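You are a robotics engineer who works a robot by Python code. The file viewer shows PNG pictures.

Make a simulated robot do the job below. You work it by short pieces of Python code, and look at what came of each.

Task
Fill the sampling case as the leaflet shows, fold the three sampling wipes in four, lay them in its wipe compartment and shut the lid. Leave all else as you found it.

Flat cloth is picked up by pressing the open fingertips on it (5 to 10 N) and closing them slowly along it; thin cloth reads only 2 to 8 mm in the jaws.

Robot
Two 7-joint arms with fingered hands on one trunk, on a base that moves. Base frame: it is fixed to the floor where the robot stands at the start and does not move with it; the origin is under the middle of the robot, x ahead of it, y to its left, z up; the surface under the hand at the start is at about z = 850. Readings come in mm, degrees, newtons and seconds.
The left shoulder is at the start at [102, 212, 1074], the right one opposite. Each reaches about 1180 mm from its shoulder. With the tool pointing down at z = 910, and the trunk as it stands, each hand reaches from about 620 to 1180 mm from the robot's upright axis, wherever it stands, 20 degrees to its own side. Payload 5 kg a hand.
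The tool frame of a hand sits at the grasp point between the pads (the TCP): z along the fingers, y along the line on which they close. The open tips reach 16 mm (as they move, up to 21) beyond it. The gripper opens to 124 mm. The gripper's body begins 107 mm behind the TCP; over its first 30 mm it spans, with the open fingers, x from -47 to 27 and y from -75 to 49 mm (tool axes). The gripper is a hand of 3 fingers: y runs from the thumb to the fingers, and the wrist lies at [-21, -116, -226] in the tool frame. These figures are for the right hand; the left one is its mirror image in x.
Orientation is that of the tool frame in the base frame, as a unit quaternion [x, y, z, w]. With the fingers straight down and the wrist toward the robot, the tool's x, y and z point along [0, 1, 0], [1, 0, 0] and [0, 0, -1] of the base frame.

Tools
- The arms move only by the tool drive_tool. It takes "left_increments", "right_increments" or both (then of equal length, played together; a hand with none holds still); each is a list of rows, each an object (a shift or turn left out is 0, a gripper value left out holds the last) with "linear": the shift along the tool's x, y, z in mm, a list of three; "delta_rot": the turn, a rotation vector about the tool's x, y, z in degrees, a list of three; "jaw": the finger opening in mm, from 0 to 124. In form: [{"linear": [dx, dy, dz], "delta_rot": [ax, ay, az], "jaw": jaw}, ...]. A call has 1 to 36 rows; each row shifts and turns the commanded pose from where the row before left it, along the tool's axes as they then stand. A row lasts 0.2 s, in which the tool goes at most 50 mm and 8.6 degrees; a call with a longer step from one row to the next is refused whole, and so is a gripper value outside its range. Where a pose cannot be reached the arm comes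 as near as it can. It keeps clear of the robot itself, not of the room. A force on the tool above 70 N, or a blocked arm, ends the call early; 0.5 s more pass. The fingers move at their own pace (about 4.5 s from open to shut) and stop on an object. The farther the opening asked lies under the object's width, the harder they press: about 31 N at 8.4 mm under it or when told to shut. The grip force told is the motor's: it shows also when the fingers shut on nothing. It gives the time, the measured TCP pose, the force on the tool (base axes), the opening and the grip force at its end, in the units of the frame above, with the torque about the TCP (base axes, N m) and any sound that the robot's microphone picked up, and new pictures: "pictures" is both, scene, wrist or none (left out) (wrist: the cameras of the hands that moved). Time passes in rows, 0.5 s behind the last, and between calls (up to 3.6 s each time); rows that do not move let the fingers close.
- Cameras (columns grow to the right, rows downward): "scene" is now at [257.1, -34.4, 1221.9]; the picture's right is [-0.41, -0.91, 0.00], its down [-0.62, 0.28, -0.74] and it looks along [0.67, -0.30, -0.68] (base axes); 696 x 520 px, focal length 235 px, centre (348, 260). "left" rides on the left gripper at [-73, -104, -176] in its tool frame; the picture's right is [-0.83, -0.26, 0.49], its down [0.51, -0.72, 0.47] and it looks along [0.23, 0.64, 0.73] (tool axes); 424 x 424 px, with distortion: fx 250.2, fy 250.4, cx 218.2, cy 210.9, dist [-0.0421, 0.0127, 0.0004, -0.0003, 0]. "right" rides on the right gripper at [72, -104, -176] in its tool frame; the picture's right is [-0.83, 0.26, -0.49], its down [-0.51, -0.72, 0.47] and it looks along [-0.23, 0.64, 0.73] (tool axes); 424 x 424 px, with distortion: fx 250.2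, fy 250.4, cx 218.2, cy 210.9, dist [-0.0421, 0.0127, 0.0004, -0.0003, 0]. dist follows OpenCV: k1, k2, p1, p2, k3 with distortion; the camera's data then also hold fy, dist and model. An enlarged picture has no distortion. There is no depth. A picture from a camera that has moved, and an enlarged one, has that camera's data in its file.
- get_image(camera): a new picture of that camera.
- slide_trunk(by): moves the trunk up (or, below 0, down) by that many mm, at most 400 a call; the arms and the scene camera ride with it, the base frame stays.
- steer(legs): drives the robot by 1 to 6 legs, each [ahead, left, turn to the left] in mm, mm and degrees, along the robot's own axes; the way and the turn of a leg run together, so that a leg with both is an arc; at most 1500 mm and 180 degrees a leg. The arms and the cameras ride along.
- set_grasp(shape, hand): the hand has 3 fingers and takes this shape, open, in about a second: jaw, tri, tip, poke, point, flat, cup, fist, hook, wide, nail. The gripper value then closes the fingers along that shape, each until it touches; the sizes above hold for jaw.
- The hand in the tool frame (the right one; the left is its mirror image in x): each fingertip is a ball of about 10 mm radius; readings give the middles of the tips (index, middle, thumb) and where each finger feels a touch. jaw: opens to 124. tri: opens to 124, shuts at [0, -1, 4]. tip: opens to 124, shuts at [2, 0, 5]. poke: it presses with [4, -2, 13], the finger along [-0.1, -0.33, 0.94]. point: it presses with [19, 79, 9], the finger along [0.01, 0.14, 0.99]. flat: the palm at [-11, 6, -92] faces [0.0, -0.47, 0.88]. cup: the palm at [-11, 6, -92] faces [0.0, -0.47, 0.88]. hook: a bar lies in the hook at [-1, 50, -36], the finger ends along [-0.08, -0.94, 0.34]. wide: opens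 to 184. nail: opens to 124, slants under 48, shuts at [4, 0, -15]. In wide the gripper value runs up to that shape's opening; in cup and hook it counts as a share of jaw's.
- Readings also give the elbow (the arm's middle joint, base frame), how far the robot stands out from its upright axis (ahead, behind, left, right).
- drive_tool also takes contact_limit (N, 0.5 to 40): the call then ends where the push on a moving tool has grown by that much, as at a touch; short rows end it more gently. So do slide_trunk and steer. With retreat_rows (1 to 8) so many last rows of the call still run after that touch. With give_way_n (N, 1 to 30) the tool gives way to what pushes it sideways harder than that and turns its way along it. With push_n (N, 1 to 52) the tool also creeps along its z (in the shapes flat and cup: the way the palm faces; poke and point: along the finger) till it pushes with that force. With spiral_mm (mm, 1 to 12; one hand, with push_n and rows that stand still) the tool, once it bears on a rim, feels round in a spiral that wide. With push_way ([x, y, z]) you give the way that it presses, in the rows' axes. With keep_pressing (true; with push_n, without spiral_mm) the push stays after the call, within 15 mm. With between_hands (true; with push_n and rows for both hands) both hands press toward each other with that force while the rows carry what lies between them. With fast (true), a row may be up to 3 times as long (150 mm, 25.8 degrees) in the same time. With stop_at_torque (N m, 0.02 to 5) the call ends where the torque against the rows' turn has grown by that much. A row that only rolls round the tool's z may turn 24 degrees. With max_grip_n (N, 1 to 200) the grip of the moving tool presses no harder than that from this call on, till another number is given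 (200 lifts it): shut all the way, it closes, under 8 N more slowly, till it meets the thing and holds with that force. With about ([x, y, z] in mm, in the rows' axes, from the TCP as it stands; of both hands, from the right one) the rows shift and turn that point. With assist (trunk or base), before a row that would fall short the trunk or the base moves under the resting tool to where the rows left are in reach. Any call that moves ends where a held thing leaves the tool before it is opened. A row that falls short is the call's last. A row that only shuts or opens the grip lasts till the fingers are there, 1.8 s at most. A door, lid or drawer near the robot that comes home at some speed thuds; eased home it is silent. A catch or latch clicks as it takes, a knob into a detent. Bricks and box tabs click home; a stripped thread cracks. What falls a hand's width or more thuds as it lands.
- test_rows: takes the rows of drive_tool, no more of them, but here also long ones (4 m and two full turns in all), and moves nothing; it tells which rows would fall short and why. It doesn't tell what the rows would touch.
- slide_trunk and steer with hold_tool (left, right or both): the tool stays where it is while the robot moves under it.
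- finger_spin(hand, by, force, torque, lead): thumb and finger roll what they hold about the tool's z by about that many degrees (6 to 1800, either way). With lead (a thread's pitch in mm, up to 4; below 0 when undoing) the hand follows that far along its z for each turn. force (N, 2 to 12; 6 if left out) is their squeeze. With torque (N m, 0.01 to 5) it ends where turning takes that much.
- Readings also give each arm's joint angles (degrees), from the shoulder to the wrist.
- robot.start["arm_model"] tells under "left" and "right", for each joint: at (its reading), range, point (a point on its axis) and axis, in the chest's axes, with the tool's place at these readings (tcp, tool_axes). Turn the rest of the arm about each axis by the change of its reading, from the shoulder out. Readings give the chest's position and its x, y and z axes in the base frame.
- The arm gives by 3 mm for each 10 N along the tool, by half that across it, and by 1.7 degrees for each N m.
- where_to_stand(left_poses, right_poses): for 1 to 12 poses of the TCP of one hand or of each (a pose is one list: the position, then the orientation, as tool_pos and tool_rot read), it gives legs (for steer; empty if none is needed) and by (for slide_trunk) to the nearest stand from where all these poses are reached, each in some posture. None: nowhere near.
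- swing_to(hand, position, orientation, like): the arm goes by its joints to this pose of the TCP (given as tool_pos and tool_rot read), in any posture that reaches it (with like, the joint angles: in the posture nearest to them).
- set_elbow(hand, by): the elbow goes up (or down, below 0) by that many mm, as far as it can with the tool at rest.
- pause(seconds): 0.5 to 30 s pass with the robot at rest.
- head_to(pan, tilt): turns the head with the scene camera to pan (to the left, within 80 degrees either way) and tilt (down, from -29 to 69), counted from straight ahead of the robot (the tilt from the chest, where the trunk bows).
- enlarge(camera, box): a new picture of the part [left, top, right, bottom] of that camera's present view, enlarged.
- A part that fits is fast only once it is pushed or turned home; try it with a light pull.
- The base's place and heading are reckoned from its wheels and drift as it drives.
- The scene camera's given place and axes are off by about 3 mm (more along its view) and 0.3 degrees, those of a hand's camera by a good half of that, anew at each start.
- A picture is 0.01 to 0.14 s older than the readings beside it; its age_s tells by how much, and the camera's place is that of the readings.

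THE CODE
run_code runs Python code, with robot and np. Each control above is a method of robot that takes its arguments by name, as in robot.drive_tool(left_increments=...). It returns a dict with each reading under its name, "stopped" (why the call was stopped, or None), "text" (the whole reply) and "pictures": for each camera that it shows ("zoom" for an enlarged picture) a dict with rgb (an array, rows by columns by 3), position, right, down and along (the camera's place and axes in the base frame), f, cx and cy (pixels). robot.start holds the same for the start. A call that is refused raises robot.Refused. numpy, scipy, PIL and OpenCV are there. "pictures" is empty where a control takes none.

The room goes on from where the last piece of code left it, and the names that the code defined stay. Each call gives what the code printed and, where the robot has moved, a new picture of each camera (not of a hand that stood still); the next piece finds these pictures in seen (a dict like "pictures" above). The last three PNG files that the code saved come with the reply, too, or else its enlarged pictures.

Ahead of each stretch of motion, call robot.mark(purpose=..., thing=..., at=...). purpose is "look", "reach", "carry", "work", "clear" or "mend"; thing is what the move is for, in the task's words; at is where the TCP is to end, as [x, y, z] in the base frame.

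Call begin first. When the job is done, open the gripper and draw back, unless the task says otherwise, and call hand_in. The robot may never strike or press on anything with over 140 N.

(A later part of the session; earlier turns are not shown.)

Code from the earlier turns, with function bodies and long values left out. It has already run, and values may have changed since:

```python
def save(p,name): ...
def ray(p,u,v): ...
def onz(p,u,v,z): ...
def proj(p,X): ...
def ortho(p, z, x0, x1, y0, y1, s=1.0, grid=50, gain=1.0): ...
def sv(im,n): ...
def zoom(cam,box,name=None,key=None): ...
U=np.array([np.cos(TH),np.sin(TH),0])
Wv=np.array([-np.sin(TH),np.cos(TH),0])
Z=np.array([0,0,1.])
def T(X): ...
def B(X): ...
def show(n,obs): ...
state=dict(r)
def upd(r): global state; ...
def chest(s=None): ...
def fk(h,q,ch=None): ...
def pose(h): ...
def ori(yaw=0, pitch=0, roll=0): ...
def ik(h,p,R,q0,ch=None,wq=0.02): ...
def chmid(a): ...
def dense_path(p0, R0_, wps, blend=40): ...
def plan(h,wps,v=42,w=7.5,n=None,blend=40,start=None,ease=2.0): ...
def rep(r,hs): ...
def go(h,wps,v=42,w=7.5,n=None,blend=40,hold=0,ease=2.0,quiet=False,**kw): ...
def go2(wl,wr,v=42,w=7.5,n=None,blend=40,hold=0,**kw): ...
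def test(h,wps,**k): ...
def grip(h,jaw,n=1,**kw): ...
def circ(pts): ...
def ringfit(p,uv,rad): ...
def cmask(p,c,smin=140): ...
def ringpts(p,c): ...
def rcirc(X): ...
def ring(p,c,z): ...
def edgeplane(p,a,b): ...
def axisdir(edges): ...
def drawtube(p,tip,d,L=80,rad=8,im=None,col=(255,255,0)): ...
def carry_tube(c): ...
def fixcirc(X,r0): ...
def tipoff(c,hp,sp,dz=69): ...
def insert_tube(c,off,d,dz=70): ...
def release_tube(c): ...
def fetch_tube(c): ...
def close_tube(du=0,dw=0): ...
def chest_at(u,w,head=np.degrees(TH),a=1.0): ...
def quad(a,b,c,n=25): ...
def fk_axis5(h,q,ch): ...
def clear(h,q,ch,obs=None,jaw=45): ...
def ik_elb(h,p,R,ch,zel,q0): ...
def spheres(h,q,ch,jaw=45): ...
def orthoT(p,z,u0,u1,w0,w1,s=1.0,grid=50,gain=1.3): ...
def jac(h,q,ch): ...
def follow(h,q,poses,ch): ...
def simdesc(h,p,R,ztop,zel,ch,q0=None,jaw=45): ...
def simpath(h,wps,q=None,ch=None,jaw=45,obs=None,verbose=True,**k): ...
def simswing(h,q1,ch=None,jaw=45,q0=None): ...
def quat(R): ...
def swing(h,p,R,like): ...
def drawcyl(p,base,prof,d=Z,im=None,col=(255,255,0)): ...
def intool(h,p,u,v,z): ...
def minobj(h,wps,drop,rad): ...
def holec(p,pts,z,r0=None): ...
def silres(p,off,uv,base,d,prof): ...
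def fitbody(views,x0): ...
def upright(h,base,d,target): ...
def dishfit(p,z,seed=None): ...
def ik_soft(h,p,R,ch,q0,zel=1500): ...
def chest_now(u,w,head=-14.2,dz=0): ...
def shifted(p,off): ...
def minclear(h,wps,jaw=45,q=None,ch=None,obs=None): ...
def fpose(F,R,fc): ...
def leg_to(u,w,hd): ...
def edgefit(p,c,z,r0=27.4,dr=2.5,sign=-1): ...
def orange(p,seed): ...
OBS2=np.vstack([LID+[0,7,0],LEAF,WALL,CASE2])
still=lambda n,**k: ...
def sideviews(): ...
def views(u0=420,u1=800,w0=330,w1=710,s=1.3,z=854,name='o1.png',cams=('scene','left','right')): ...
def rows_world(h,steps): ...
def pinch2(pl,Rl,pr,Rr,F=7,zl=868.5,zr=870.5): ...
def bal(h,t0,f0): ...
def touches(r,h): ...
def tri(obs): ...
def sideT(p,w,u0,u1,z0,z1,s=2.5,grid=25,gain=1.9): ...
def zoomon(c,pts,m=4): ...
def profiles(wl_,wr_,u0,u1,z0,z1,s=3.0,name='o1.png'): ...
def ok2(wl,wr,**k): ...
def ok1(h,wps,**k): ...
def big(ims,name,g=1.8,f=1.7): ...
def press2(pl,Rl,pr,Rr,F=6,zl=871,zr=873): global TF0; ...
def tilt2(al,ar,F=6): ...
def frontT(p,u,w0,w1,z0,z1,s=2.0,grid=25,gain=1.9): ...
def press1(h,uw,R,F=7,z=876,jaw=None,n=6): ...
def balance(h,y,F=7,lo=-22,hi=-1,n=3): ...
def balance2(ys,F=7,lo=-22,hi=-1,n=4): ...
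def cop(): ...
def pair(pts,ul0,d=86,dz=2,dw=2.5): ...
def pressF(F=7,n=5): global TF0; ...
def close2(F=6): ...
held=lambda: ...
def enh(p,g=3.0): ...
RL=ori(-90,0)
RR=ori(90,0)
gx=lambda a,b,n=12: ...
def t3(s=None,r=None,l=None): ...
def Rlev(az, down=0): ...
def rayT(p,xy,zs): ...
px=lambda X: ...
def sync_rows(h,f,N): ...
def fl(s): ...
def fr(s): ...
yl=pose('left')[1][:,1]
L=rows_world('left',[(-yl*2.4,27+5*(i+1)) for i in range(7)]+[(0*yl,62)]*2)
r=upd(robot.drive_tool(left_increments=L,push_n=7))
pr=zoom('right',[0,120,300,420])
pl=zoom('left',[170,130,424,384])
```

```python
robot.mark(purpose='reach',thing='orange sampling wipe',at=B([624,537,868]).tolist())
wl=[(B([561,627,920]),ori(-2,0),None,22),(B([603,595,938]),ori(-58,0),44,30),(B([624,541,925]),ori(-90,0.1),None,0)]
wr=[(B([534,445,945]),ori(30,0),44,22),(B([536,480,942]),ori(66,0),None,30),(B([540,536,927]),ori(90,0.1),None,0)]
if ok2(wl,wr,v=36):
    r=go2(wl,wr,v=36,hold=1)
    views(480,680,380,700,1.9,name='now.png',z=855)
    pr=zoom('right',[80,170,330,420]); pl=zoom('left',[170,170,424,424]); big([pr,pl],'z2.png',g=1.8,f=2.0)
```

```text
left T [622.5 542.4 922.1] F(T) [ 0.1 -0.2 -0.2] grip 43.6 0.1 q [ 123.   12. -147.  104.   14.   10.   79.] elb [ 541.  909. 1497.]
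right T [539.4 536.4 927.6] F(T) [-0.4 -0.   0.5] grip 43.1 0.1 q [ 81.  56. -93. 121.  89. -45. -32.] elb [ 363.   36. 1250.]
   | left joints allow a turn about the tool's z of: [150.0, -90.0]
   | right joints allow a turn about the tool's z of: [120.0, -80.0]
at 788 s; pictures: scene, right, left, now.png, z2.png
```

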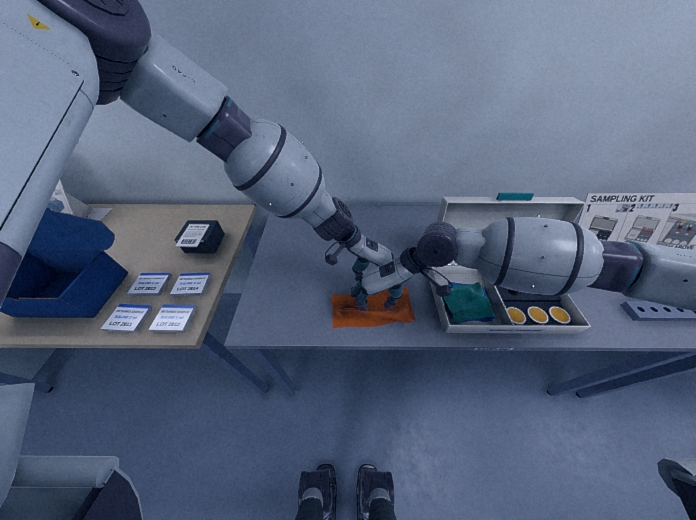

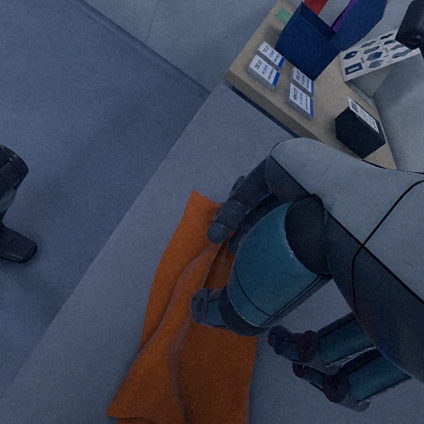

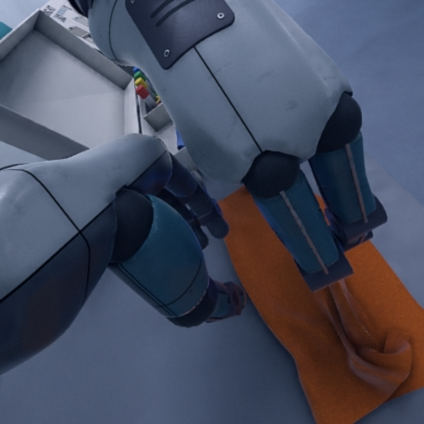

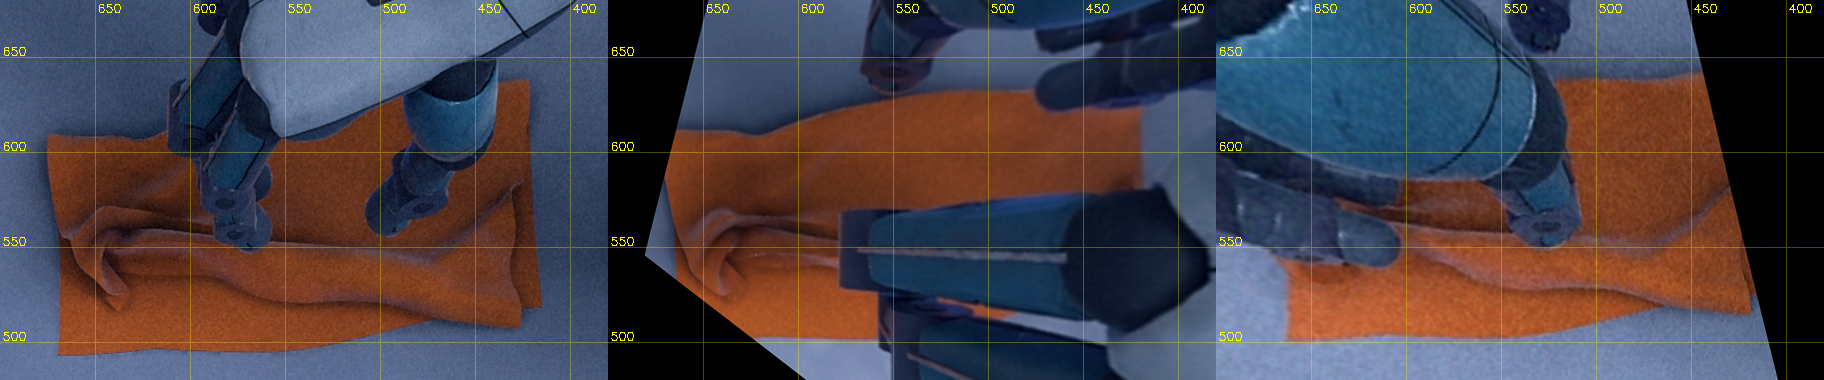

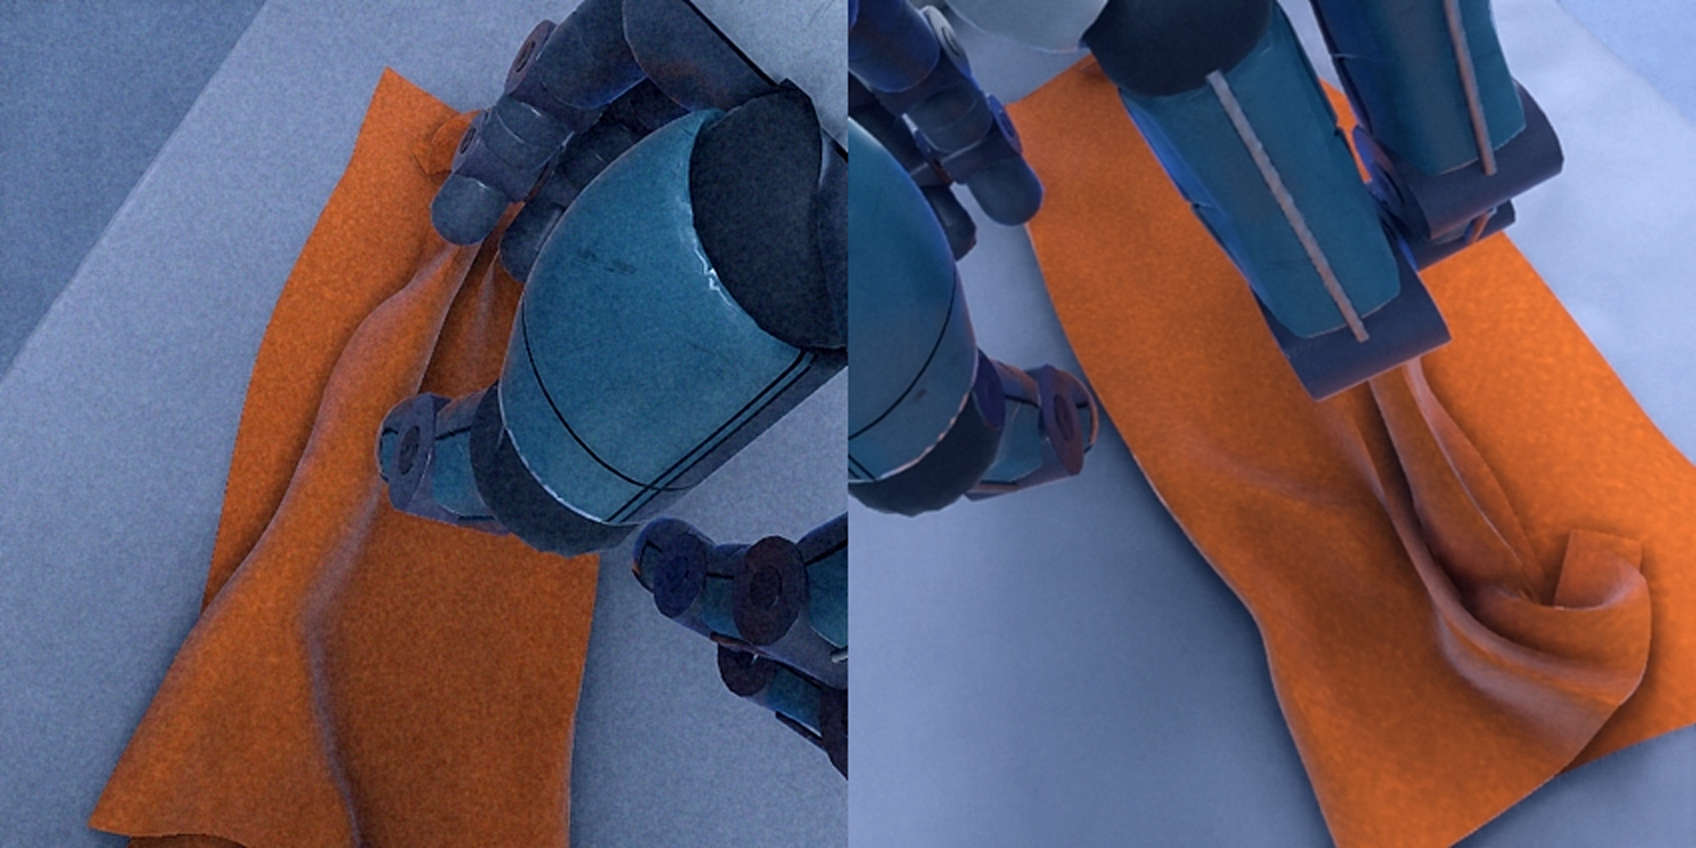

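```python
wl=[(B([619,544,895]),ori(-82,0.4),None,10),(B([619,544,872]),ori(-82,0.4),None,0)]
wr=[(B([535,542,897]),ori(98,0.1),None,10),(B([535,542,875]),ori(98,0.1),None,0)]
if ok2(wl,wr,v=16):
    go2(wl,wr,v=16,hold=1)
    pressF(7,8)
    views(480,680,440,640,2.4,name='now.png',z=853)
```

```text
left T [619.2 543.9 872.2] F(T) [-0.  -0.3  0.1] grip 43.6 0.0 q [ 116.   14. -145.  105.   15.   -0.   79.] elb [ 551.  927. 1445.]
right T [536.  541.8 874.6] F(T) [-0.1 -0.2  0.3] grip 43.1 0.0 q [ 78.  52. -95. 116.  92. -46. -45.] elb [ 377.   53. 1226.]
   | left joints allow a turn about the tool's z of: [150.0, -80.0]
   | right joints allow a turn about the tool's z of: [130.0, -70.0]
left [619.5 543.4 865.5] (array([ -0.2, -36. ]), array([ 0.5, -0.4, -5.7])) [None, None, [-4.6, -38.8, 15.6]] 45.1
right [535.7 542.7 867.6] (array([3.6, 5.7]), array([-1.4, -0.6, -7.1])) None 43.6
at 792 s; pictures: scene, right, left, now.png
```

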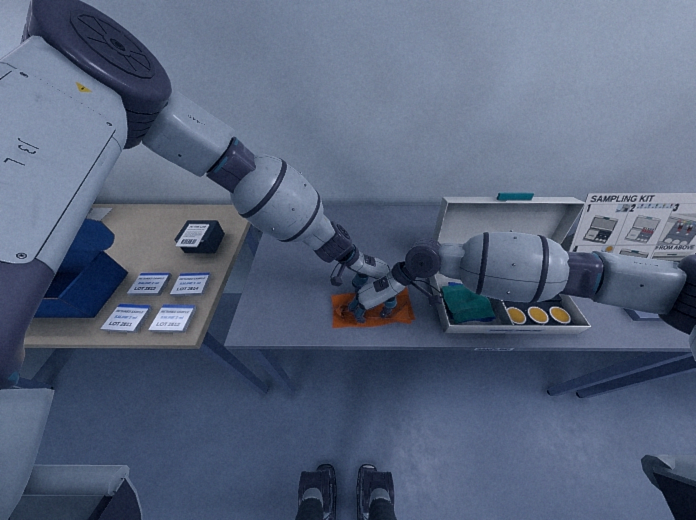

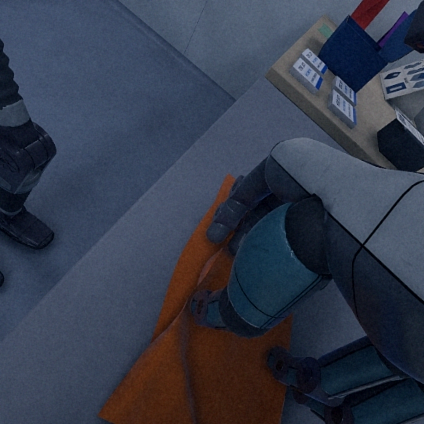

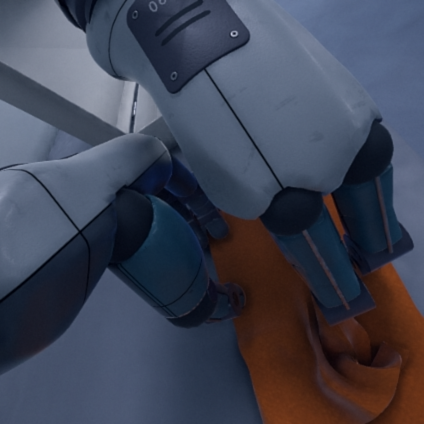

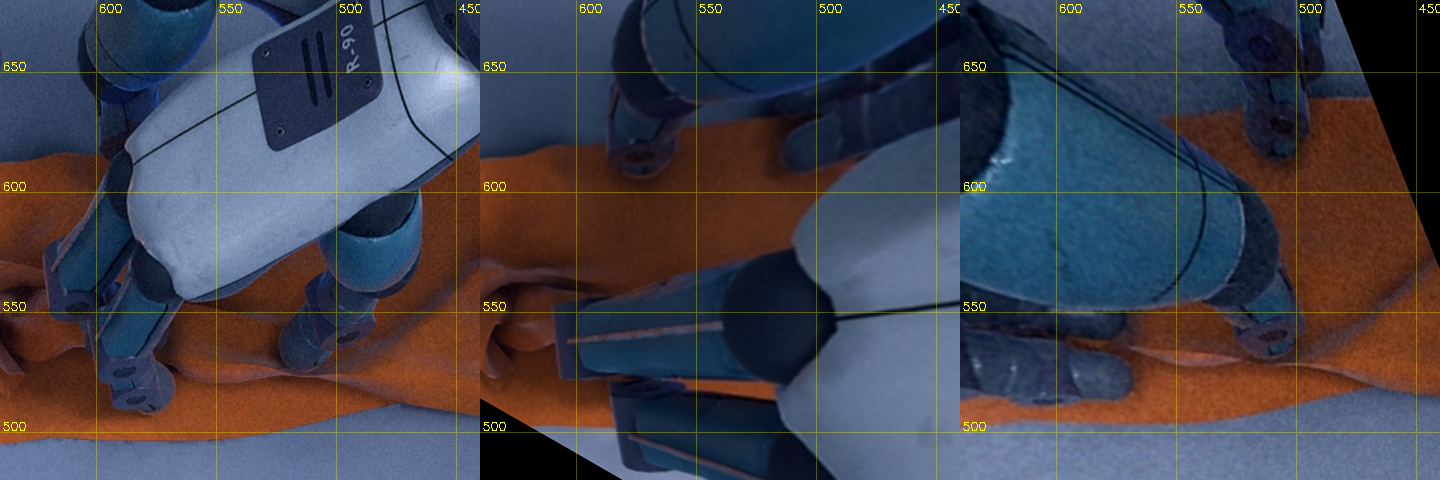

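```python
robot.mark(purpose='work',thing='orange sampling wipe',at=B([624,505,1030]).tolist())
close2(7)
wl=[(B([619.5,543.5,902]),ori(-82,0),None,0)]; wr=[(B([535.5,542,904]),ori(98,0),None,0)]
r=go2(wl,wr,v=14,hold=1); print(held())
pr=zoom('right',[80,170,330,420]); pl=zoom('left',[170,170,424,424]); big([pr,pl],'z2.png',g=1.8,f=2.0)
if held():
    wl=[(B([622,535,990]),ori(-85,0),None,30),(B([624,505,1032]),ori(-90,0),None,0)]; wr=[(B([537.5,535,992]),ori(95,0),None,30),(B([539,508,1034]),ori(90,0),None,0)]
    if ok2(wl,wr,v=22):
        r=go2(wl,wr,v=22,hold=2); print(held())
    ps=zoomon('scene',[B([510,580,1030]),B([510,440,890]),B([640,580,890]),B([560,440,1030])]); sv(enh(ps),'z1.png')
    pr=zoom('right',[130,230,300,400]); pl=zoom('left',[205,190,375,360]); big([pr,pl],'z3.png',g=1.9,f=1.8)
```

```text
left [619.6 542.6 866. ] 0.0 25.2 [[-9.0, 6.2, 6.2], [15.2, -2.8, 1.1], [0.8, -10.8, 3.8]] None
right [536.8 542.3 867.6] 0.0 24.7 [[9.7, 3.9, 4.9], [-14.9, 3.9, 4.0], [-0.7, -9.9, 4.1]] None
left T [619.1 544.1 898.2] F(T) [-0.8 -0.2  0.1] grip 0.0 24.6 q [ 120.   13. -146.  106.   17.    1.   80.] elb [ 546.  918. 1476.]
right T [534.6 541.4 900.3] F(T) [1.3 0.2 0.4] grip 0.0 24.5 q [ 79.  53. -94. 118.  93. -48. -43.] elb [ 374.   49. 1235.]
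   | left joints allow a turn about the tool's z of: [150.0, -80.0]
   | right joints allow a turn about the tool's z of: [130.0, -70.0]
True
left T [ 623.9  505.2 1031.3] F(T) [-0.9 -0.4  0.2] grip 0.0 25.4 q [ 135.    7. -146.  107.   20.   14.   83.] elb [ 505.  872. 1593.]
right T [ 540.4  508.6 1034. ] F(T) [1.1 0.3 0. ] grip 0.0 24.9 q [ 89.  61. -88. 125.  98. -53. -32.] elb [ 343.   11. 1299.]
   | left_mean force: [-1.04, -0.19, 0.08]
   | right_mean force: [0.83, -0.05, 0.16]
   | left joints allow a turn about the tool's z of: [150.0, -90.0]
   | right joints allow a turn about the tool's z of: [160.0, -70.0]
True
at 800 s; pictures: scene, right, left, z2.png, z1.png, z3.png
```

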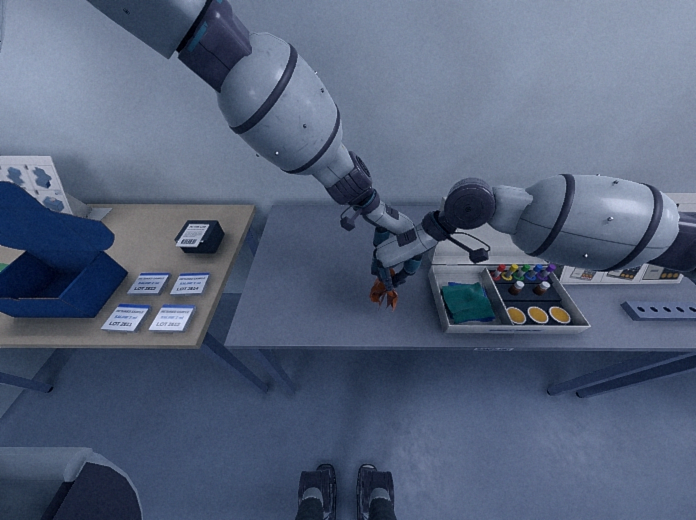

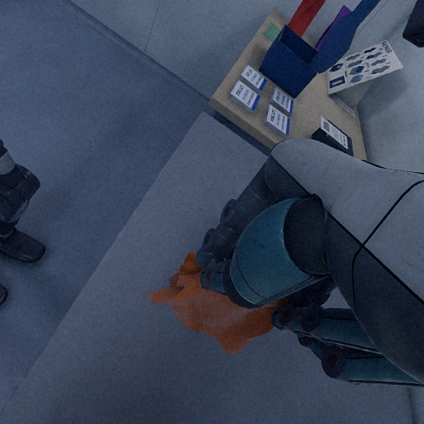

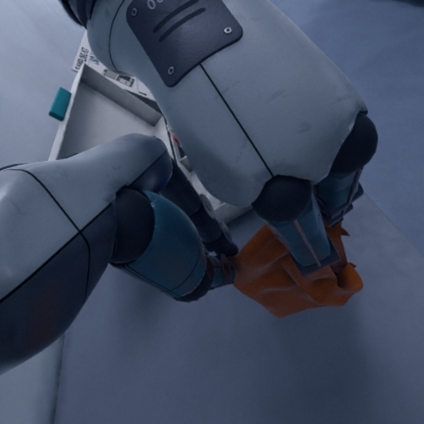

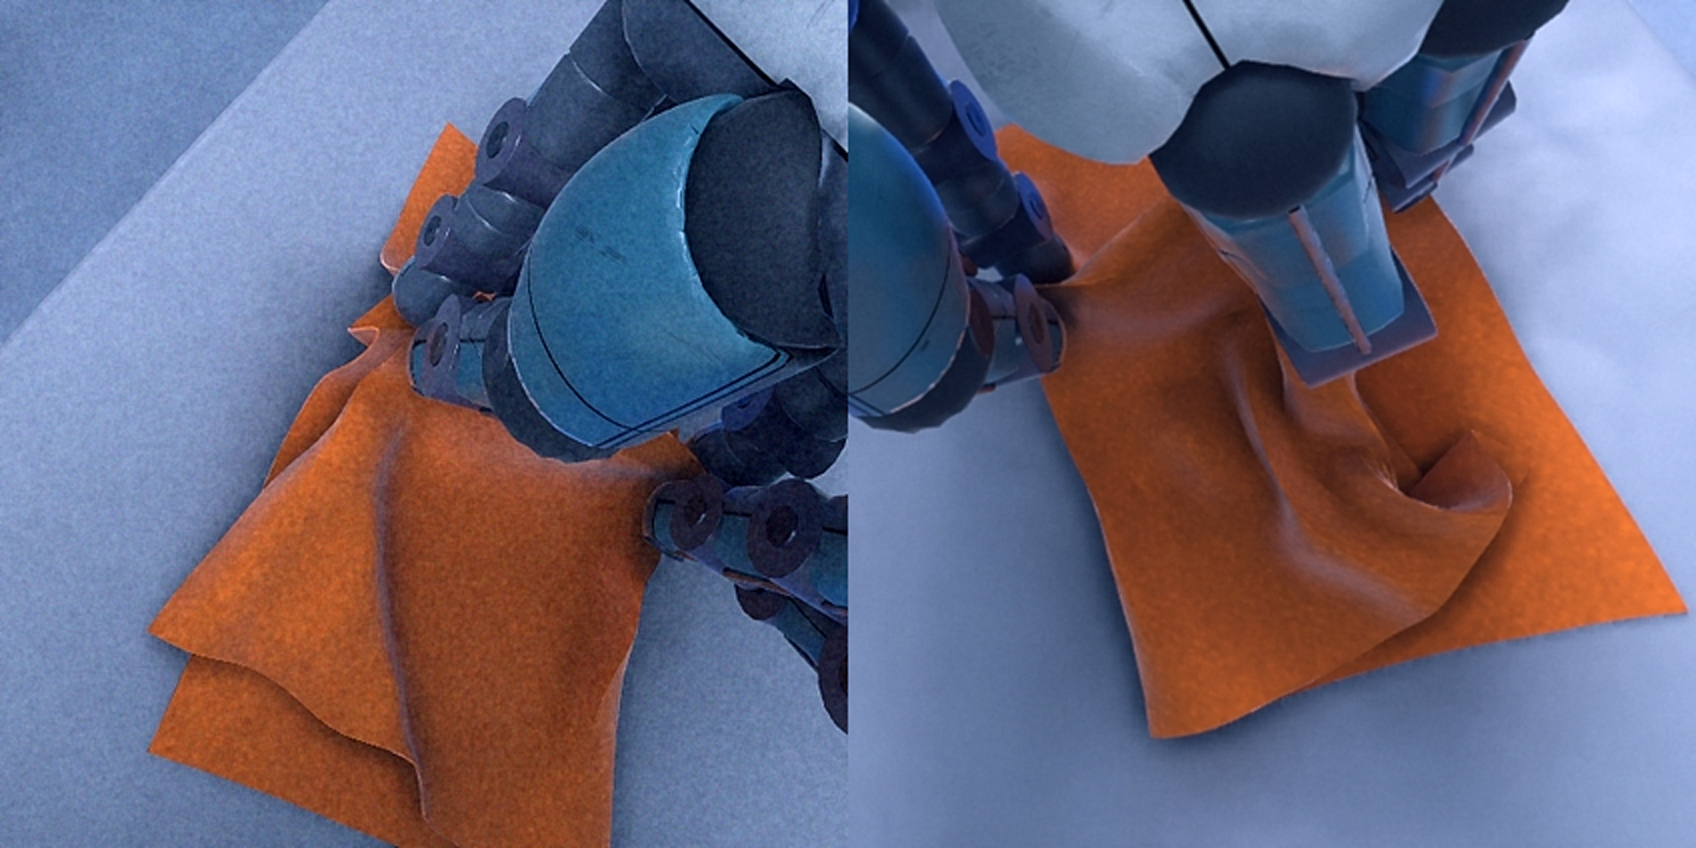

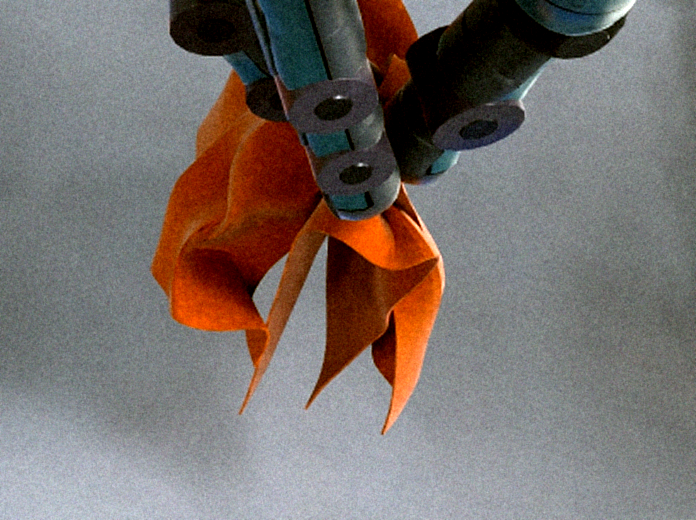

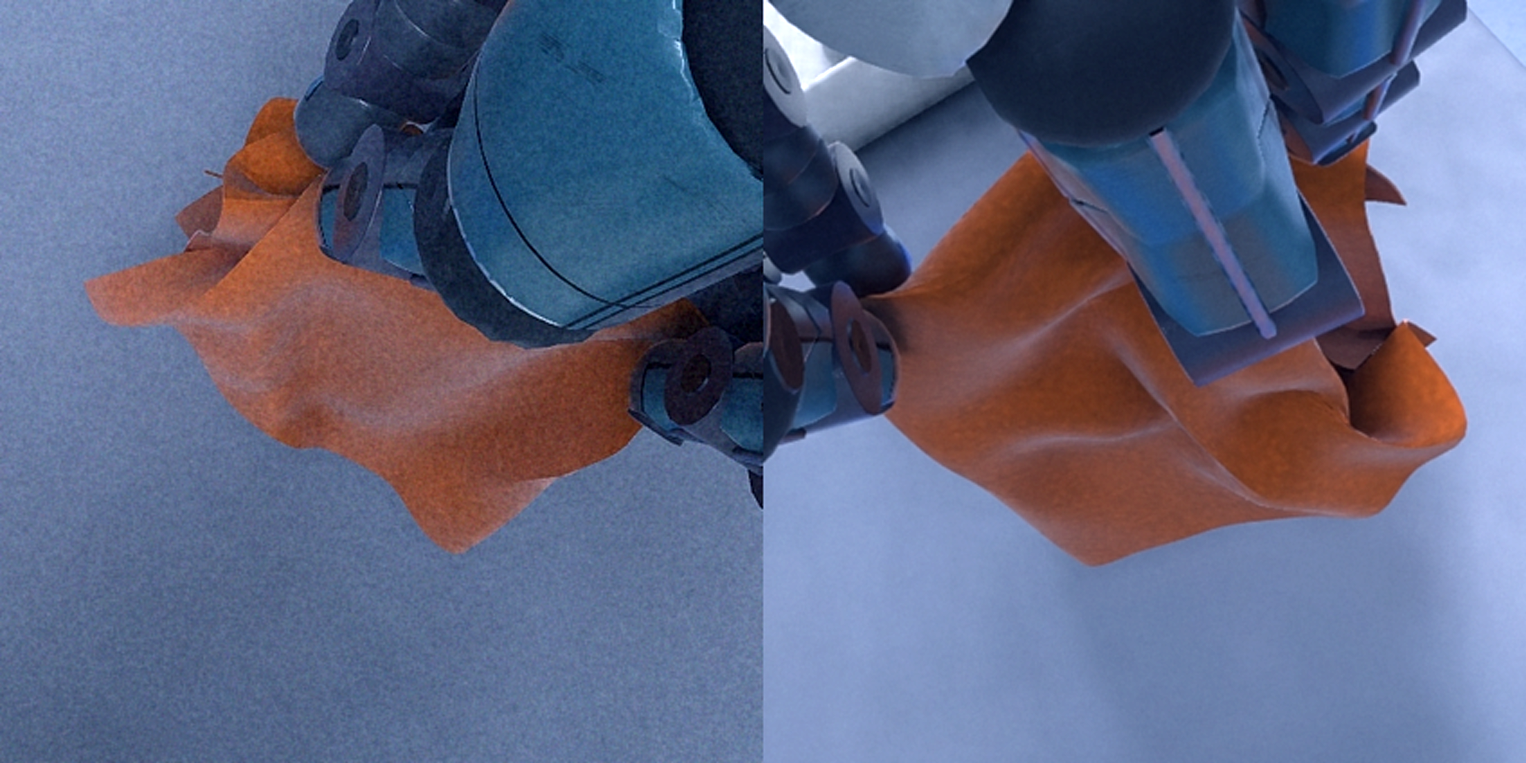

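```python
robot.mark(purpose='carry',thing='orange sampling wipe',at=B([632,204,919]).tolist())
wl,wr=pair([(630,420,985,35),(632,320,968,30),(632,246,935,20),(632,204,919,0)],0,d=85)
a=minclear('right',wr,0); b=minclear('left',wl,0)
if min(a,b)>25 and ok2(wl,wr,v=20):
    r=go2(wl,wr,v=20,hold=1); print(held())
    views(470,720,130,370,2.4,name='now.png',z=890)
```

```text
min clear ('tips', 131) at [547. 206. 921.] end q [ 78.  81. -89. 105. 120. -58. -83.]
min clear ('tips', 15) at [632. 204. 919.] end q [ 119.  -23. -147.   71.   24.   17.   99.]
at 800 s; pictures: none, as the robot has not moved
```

```python
q=simpath('left',wl,jaw=0,obs=OBS2)
for c,rr_,nm in spheres('left',q,chest(),0):
    d=np.linalg.norm(OBS2-T(c),axis=1); i=d.argmin()
    if d[i]-rr_<70: print(nm,T(c).round(0),rr_,OBS2[i],round(d[i]-rr_))
print(T(fk('left',q,chest())[0]), T(fk('left',np.array(state['left_joint angles'],float),chest())[0]))
print(robot.test_rows(left_increments=plan('left',wl,v=20)[0],right_increments=plan('right',wr,v=20,n=len(plan('left',wl,v=20)[0]))[0])['text'][:500])
```

```text
left 10 rows end q [ 119.  -23. -147.   71.   25.   17.   98.] elb [ 510.  628. 1455.] min clear ('tips', 14) row 9 end [('tips', 14), ('fing', 23)] err 49.1 qmin [ 119.  -23. -147.   71.   20.   12.   84.] qmax [ 134.    6. -143.  106.   26.   17.   98.]
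fore [ 684.  354. 1154.] 56 [ 767.  337. 1111.] 39
fore [ 670.  376. 1178.] 56 [ 767.  337. 1111.] 68
cuff [ 686.  322. 1109.] 45 [ 760.6  326.7 1089.7] 33
palm [ 676.  275. 1055.] 42 [ 744.7  275.3 1036.3] 30
knuck [ 675.  225. 1031.] 38 [ 738.4  223.9 1015. ] 28
thumb [ 667.  284. 1005.] 30 [730.4 285.6 988.3] 36
fing [675. 216. 981.] 27 [724.1 213.6 967. ] 24
tips [675. 221. 936.] 24 [711.4 223.9 924.3] 14
ttip [669. 251. 946.] 20 [714.5 254.7 935. ] 27
[670.2 232.4 931.1] [ 624.5  504.6 1031.7]
every row is in reach
left fingertips at the last pose, as now bent (base frame): [[653.0, 40.0, 914.0], [679.0, 43.0, 919.0], [667.0, 54.0, 916.0]]
right fingertips at the last pose, as now bent (base frame): [[571.0, 73.0, 917.0], [596.0, 67.0, 918.0], [578.0, 57.0, 918.0]]
at 800 s; pictures: scene
```

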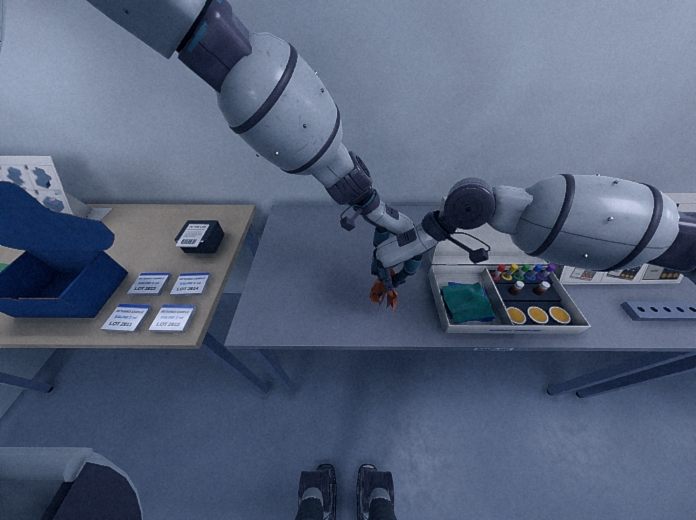

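```python
r=go2(wl,wr,v=20,hold=1); print(held())
views(470,720,130,370,2.4,name='now.png',z=890)
```

```text
left T [632.4 203.8 918.8] F(T) [-1.8 -0.3  0.4] grip 0.0 25.1 q [ 111.  -19. -134.   70.  -29.   18.  138.] elb [ 531.  656. 1406.]
right T [546.2 206.  920.4] F(T) [1.7 0.3 0.5] grip 0.0 24.8 q [ 78.  81. -89. 105. 120. -58. -83.] elb [ 184.  -56. 1313.]
   | left joints allow a turn about the tool's z of: [50.0, -10.0]
   | right joints allow a turn about the tool's z of: [50.0, -70.0]
True
at 804 s; pictures: scene, right, left, now.png
```

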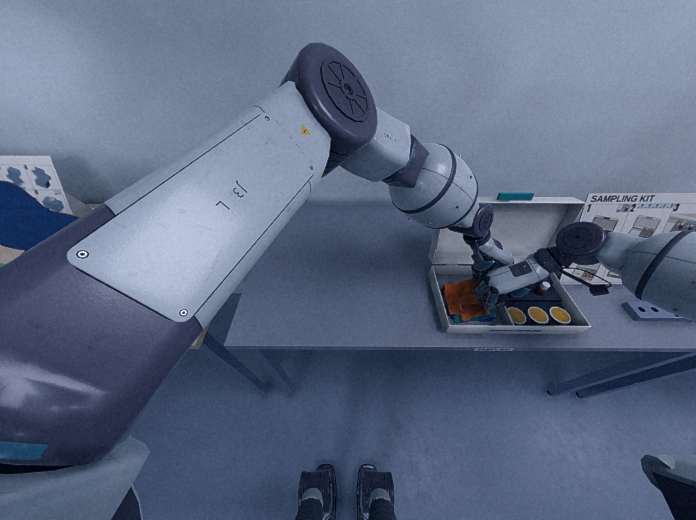

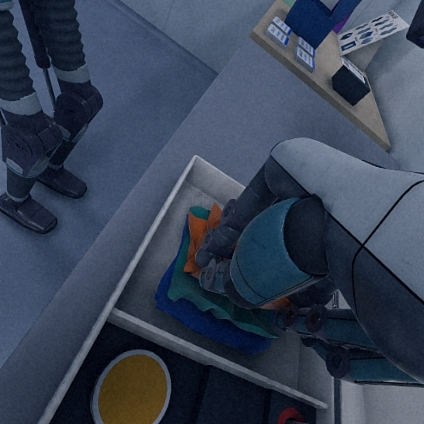

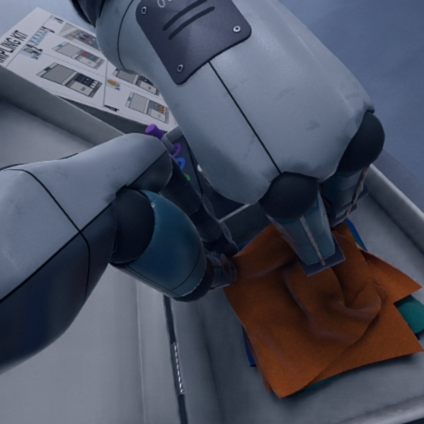

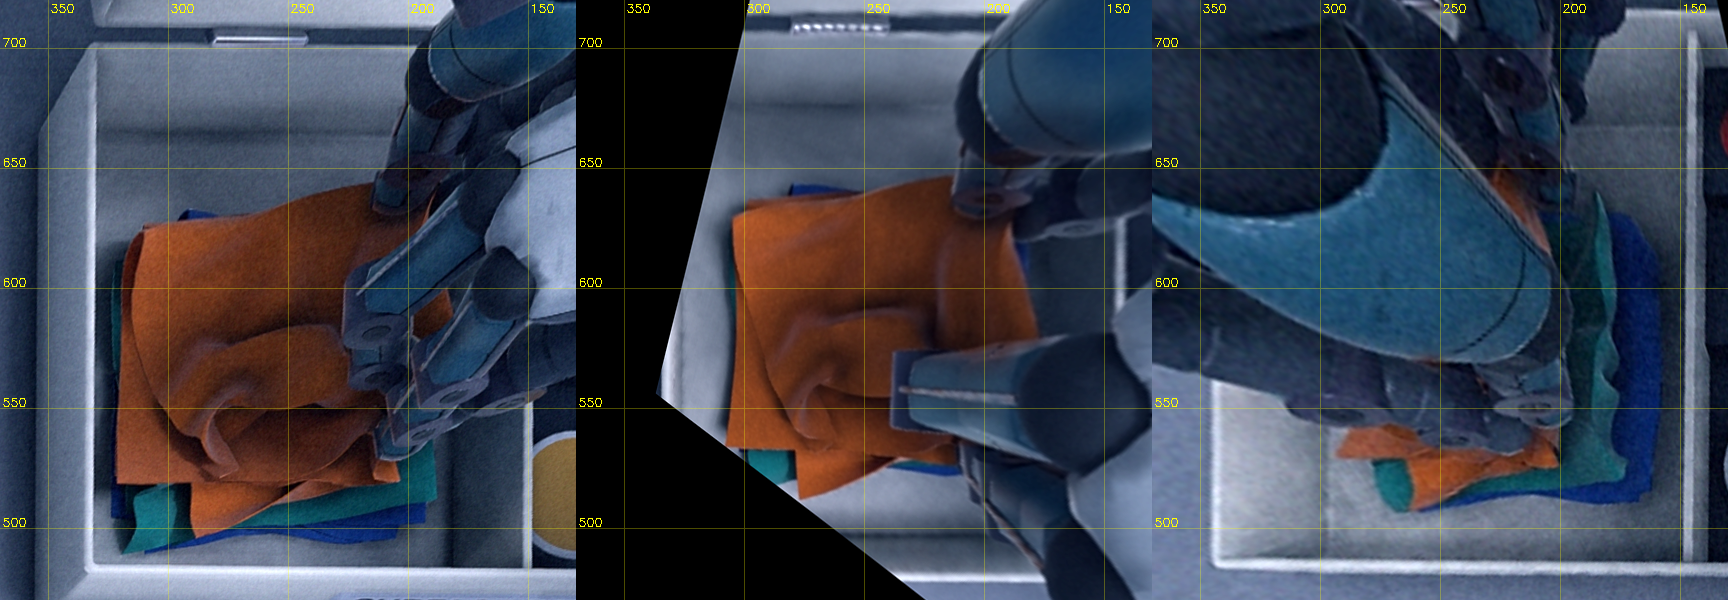

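```python
robot.mark(purpose='clear',thing='orange sampling wipe',at=B([630,240,985]).tolist())
st=[(-Wv*3.5-Z*3,20),(0*U,20),(0*U,20),(0*U,20)]
r=upd(robot.drive_tool(left_increments=rows_world('left',st),right_increments=rows_world('right',st))); rep(r,['left','right'])
wl=[(B([632,203,955]),RL,None,20),(B([626,262,995]),RL,None,0)]
wr=[(B([546,203,958]),RR,None,20),(B([535,165,1000]),RR,None,0)]
minclear('right',wr,20)
if ok2(wl,wr,v=26):
    r=go2(wl,wr,v=26)
views(470,720,130,370,2.4,name='now.png',z=895)
ps=zoomon('scene',[B([490,330,890]),B([660,170,890]),B([660,330,920]),B([490,170,920])]); sv(enh(ps),'z1.png')
pr=zoom('right',[120,170,320,370]); pl=zoom('left',[200,200,420,420]); big([pr,pl],'z2.png',g=1.9,f=2.0)
```

```text
left T [632.6 200.5 916.2] F(T) [-0.  -0.2  0.4] grip 20.5 0.0 q [ 111.  -19. -134.   70.  -29.   18.  138.] elb [ 530.  653. 1403.]
right T [546.4 202.4 918.9] F(T) [-0.4 -0.   0.6] grip 20.5 0.1 q [ 77.  81. -89. 105. 120. -58. -84.] elb [ 183.  -56. 1313.]
   | left_mean force: [-0.38, -0.14, 0.17]
   | right_mean force: [-0.12, -0.02, 0.59]
   | left joints allow a turn about the tool's z of: [50.0, -10.0]
   | right joints allow a turn about the tool's z of: [50.0, -70.0]
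min clear ('tips', 132) at [547. 202. 924.] end q [ 82.  87. -86. 107. 122. -66. -83.]
left T [626.3 262.3 995.7] F(T) [ 0.   0.  -0.1] grip 20.5 0.1 q [ 114.   -6. -122.   83.  -57.   23.  159.] elb [ 553.  752. 1438.]
right T [534.7 166.1 999.5] F(T) [-0.1 -0.1  0.5] grip 20.5 0.0 q [ 82.  87. -86. 106. 123. -66. -83.] elb [ 144.  -65. 1340.]
   | left joints allow a turn about the tool's z of: [90.0, -20.0]
   | right joints allow a turn about the tool's z of: [210.0, -120.0]
at 808 s; pictures: scene, right, left, now.png, z1.png, z2.png
```

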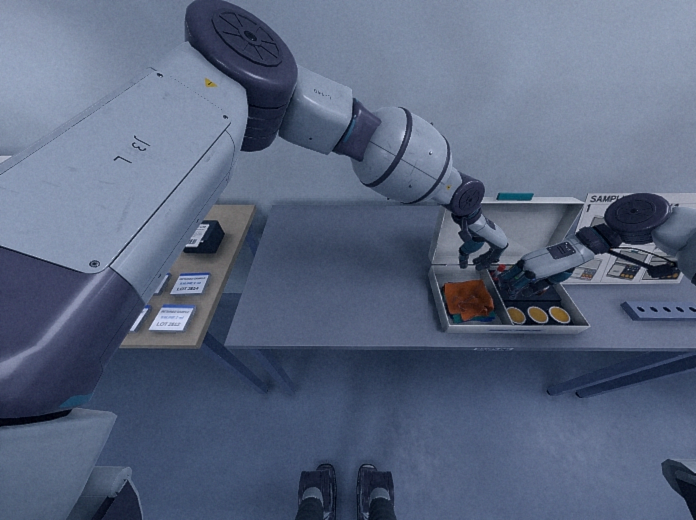

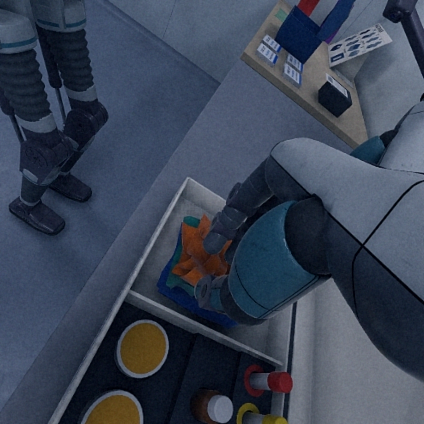

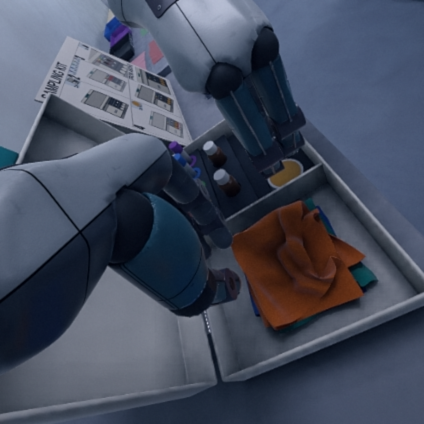

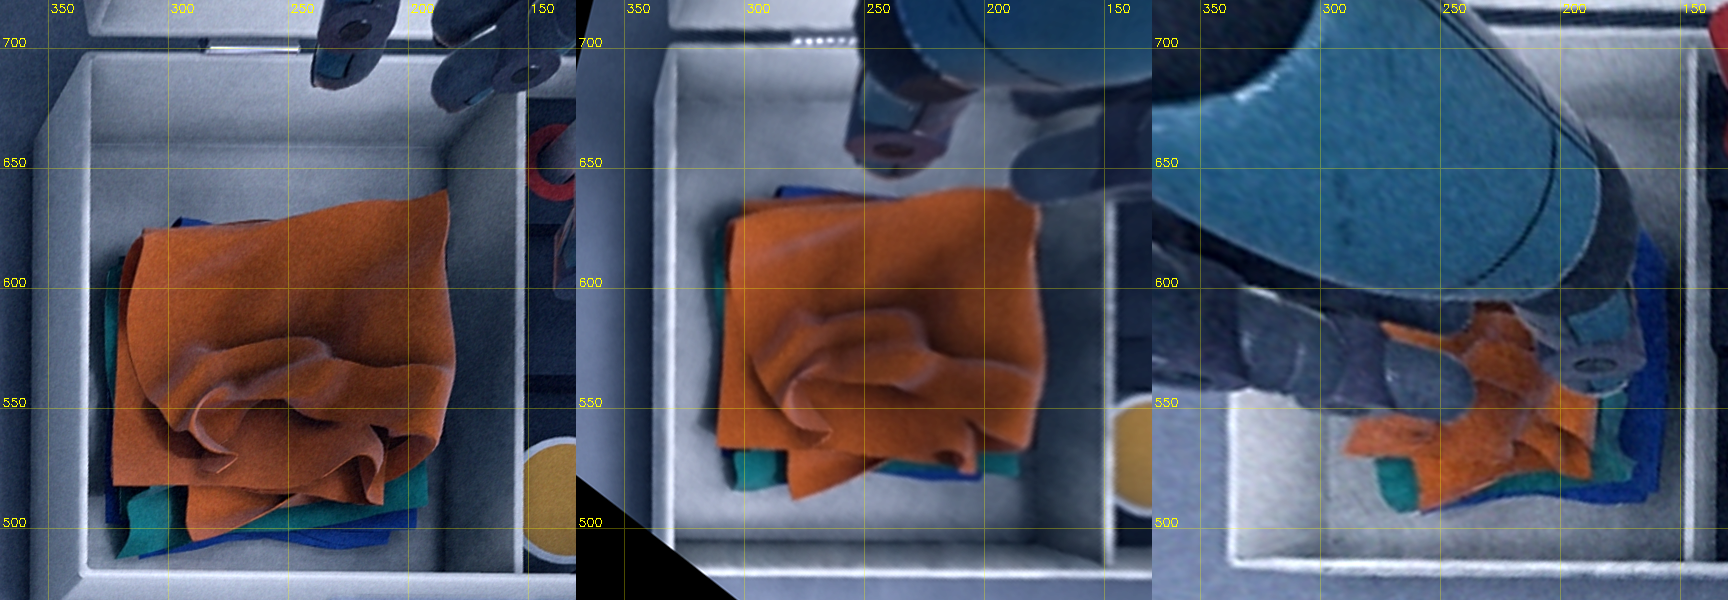

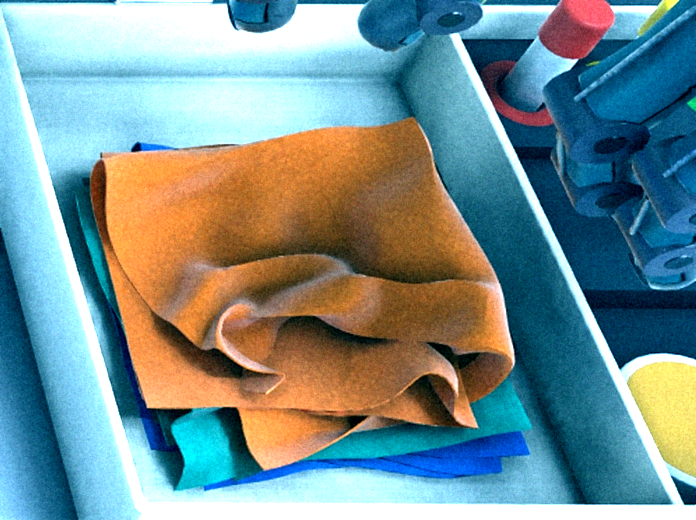

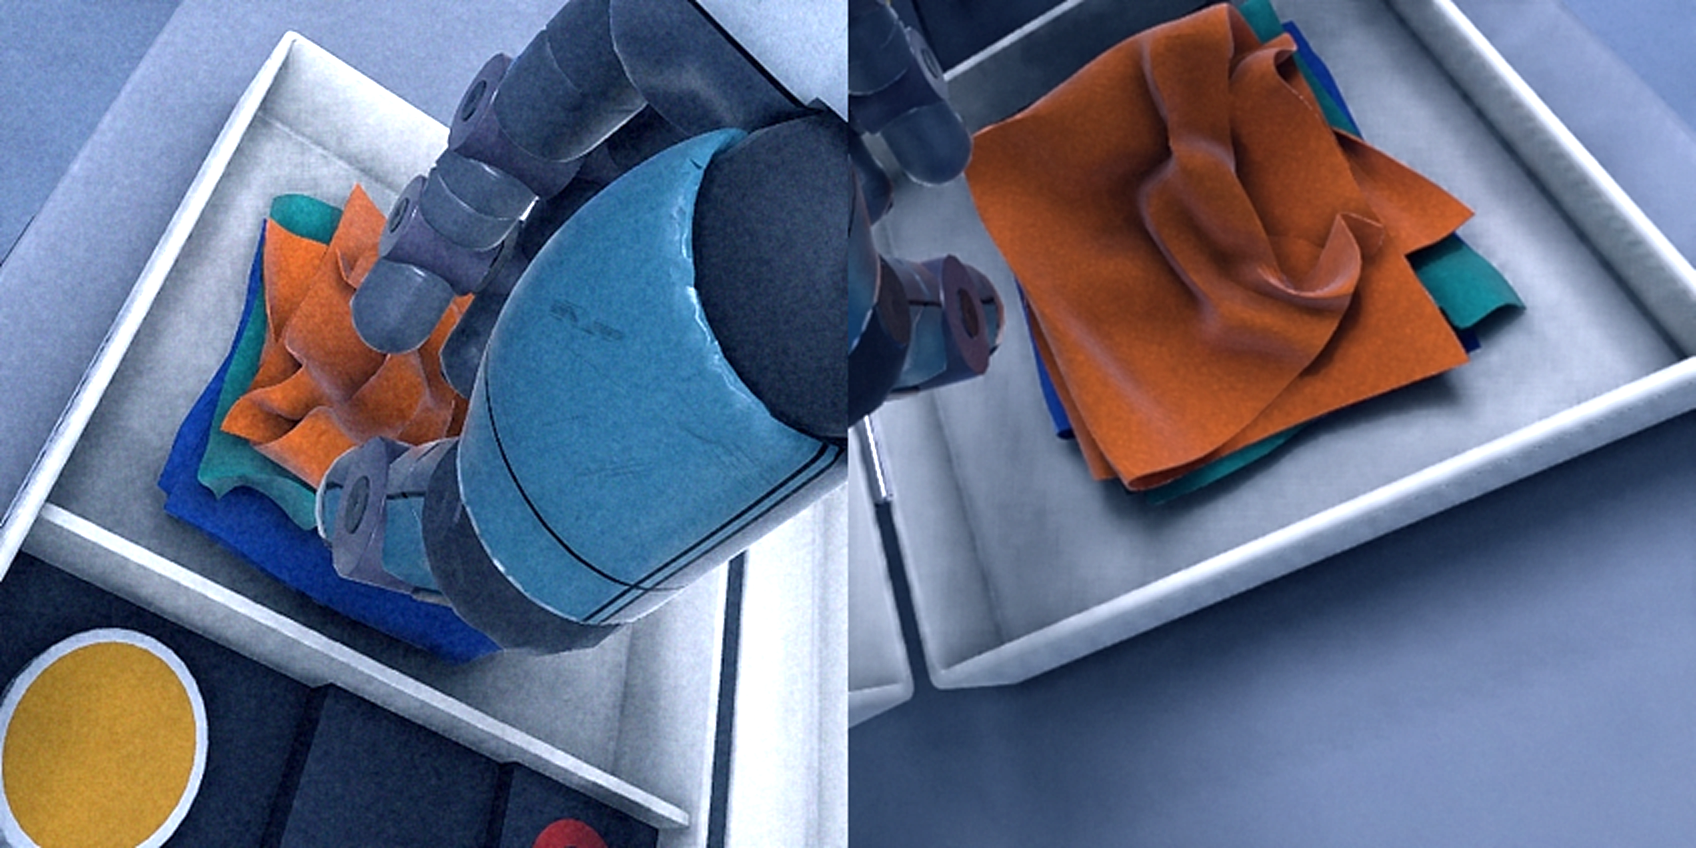

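```python
print('D',t3((147,407),(357,183),(1468,360)))
print('B',t3((262,468),(268,218),(1475,213)))
print('A1',t3((283,377),None,(1338,215)))
print('A2',t3((242,389),None,(1383,225)))
print('curl top',t3((218,335),None,(1310,297)))
print('curl back',t3((240,305),None,(1262,270)))
print('ruck',t3((335,260),None,(1172,148)))
print('ruck l',t3((200,268),None,(1205,310)))
print('edge arch',t3((300,318),None,(1240,190)))
print('far right',t3((415,118),None,(973,132)))
print('far left',t3((103,157),None,(1125,487)))
print('near right',t3((513,358),(265,442),(1230,5)))
print('bottom near right',t3((477,428),(222,430),(1290,35)))
```

```text
D (array([533., 309., 871.]), [3.3, 3.2, 2.7])
B (array([509., 275., 871.]), [2.8, 2.4, 2.6])
A1 (array([541., 258., 873.]), [1.9, 1.9])
A2 (array([533., 272., 878.]), [6.0, 6.0])
curl top (array([560., 274., 868.]), [1.5, 1.5])
curl back (array([569., 264., 876.]), [2.9, 2.9])
ruck (array([573., 233., 903.]), [7.6, 7.6])
ruck l (array([592., 265., 862.]), [5.1, 5.1])
edge arch (array([562., 242., 878.]), [5.5, 5.5])
far right (array([626., 195., 917.]), [3.3, 3.3])
far left (array([634., 301., 878.]), [0.3, 0.3])
near right (array([534., 188., 899.]), [2.1, 0.6, 1.7])
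bottom near right (array([522., 195., 875.]), [2.7, 3.3, 2.3])
at 808 s; pictures: none, as the robot has not moved
```

```python
robot.mark(purpose='mend',thing='orange sampling wipe',at=B([546,268,885]).tolist())
r=upd(robot.set_grasp(shape='tip',hand='right')); print(state['right_fingertips'],state['right_grip_width'])
wl=[(B([612,380,1020]),ori(-84,0),None,40),(B([600,520,1010]),ori(-70,0),None,0)]
wr=[(B([530,190,1005]),ori(70,0),16,30),(B([540,255,975]),ori(25,0),None,20),(B([544,264,935]),ori(15,0),None,0)]
minclear('right',wr,60)
if ok2(wl,wr,v=20,w=4.5):
    r=go2(wl,wr,v=20,w=4.5,hold=2); print(state['right_fingertips'])
    views(470,680,170,350,3.0,name='now.png',z=878)
    ps=zoomon('scene',[B([500,320,875]),B([610,210,875]),B([610,320,920]),B([500,210,920])]); sv(enh(ps),'z1.png')
    pr=zoomon('right',[B([510,310,875]),B([590,230,875]),B([590,310,900]),B([510,230,900])]); pl=zoomon('left',[B([510,310,875]),B([590,230,875]),B([590,310,930]),B([510,230,930])]); big([pr,pl],'z2.png',g=1.9,f=2.0)
```

```text
[[0.1, 69.3, 4.5], [-13.3, -4.0, -52.0], [-0.3, -71.3, 1.6]] 115.1
min clear ('tips', 101) at [544. 264. 935.] end q [ 75.  87. -92. 131.  39. -41.  50.]
left T [ 598.9  520.2 1010.4] F(T) [-0.1 -0.2 -0.2] grip 20.5 0.0 q [ 135.    8. -147.  117.   -3.   -7.  121.] elb [ 503.  884. 1595.]
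right T [544.  263.2 934.4] F(T) [0.5 0.1 0. ] grip 16.7 0.0 q [ 72.  87. -90. 131.  39. -41.  50.] elb [ 137.  -65. 1329.]
   | left_mean force: [-0.2, -0.18, -0.01]
   | right_mean force: [0.33, -0.08, 0.33]
   | left joints allow a turn about the tool's z of: [360.0, -170.0]
   | right joints allow a turn about the tool's z of: [120.0, -220.0]
[[1.4, 17.9, 5.2], [-12.7, -3.9, -57.1], [0.0, -19.8, 3.0]]
at 814 s; pictures: scene, right, left, now.png, z1.png, z2.png
```

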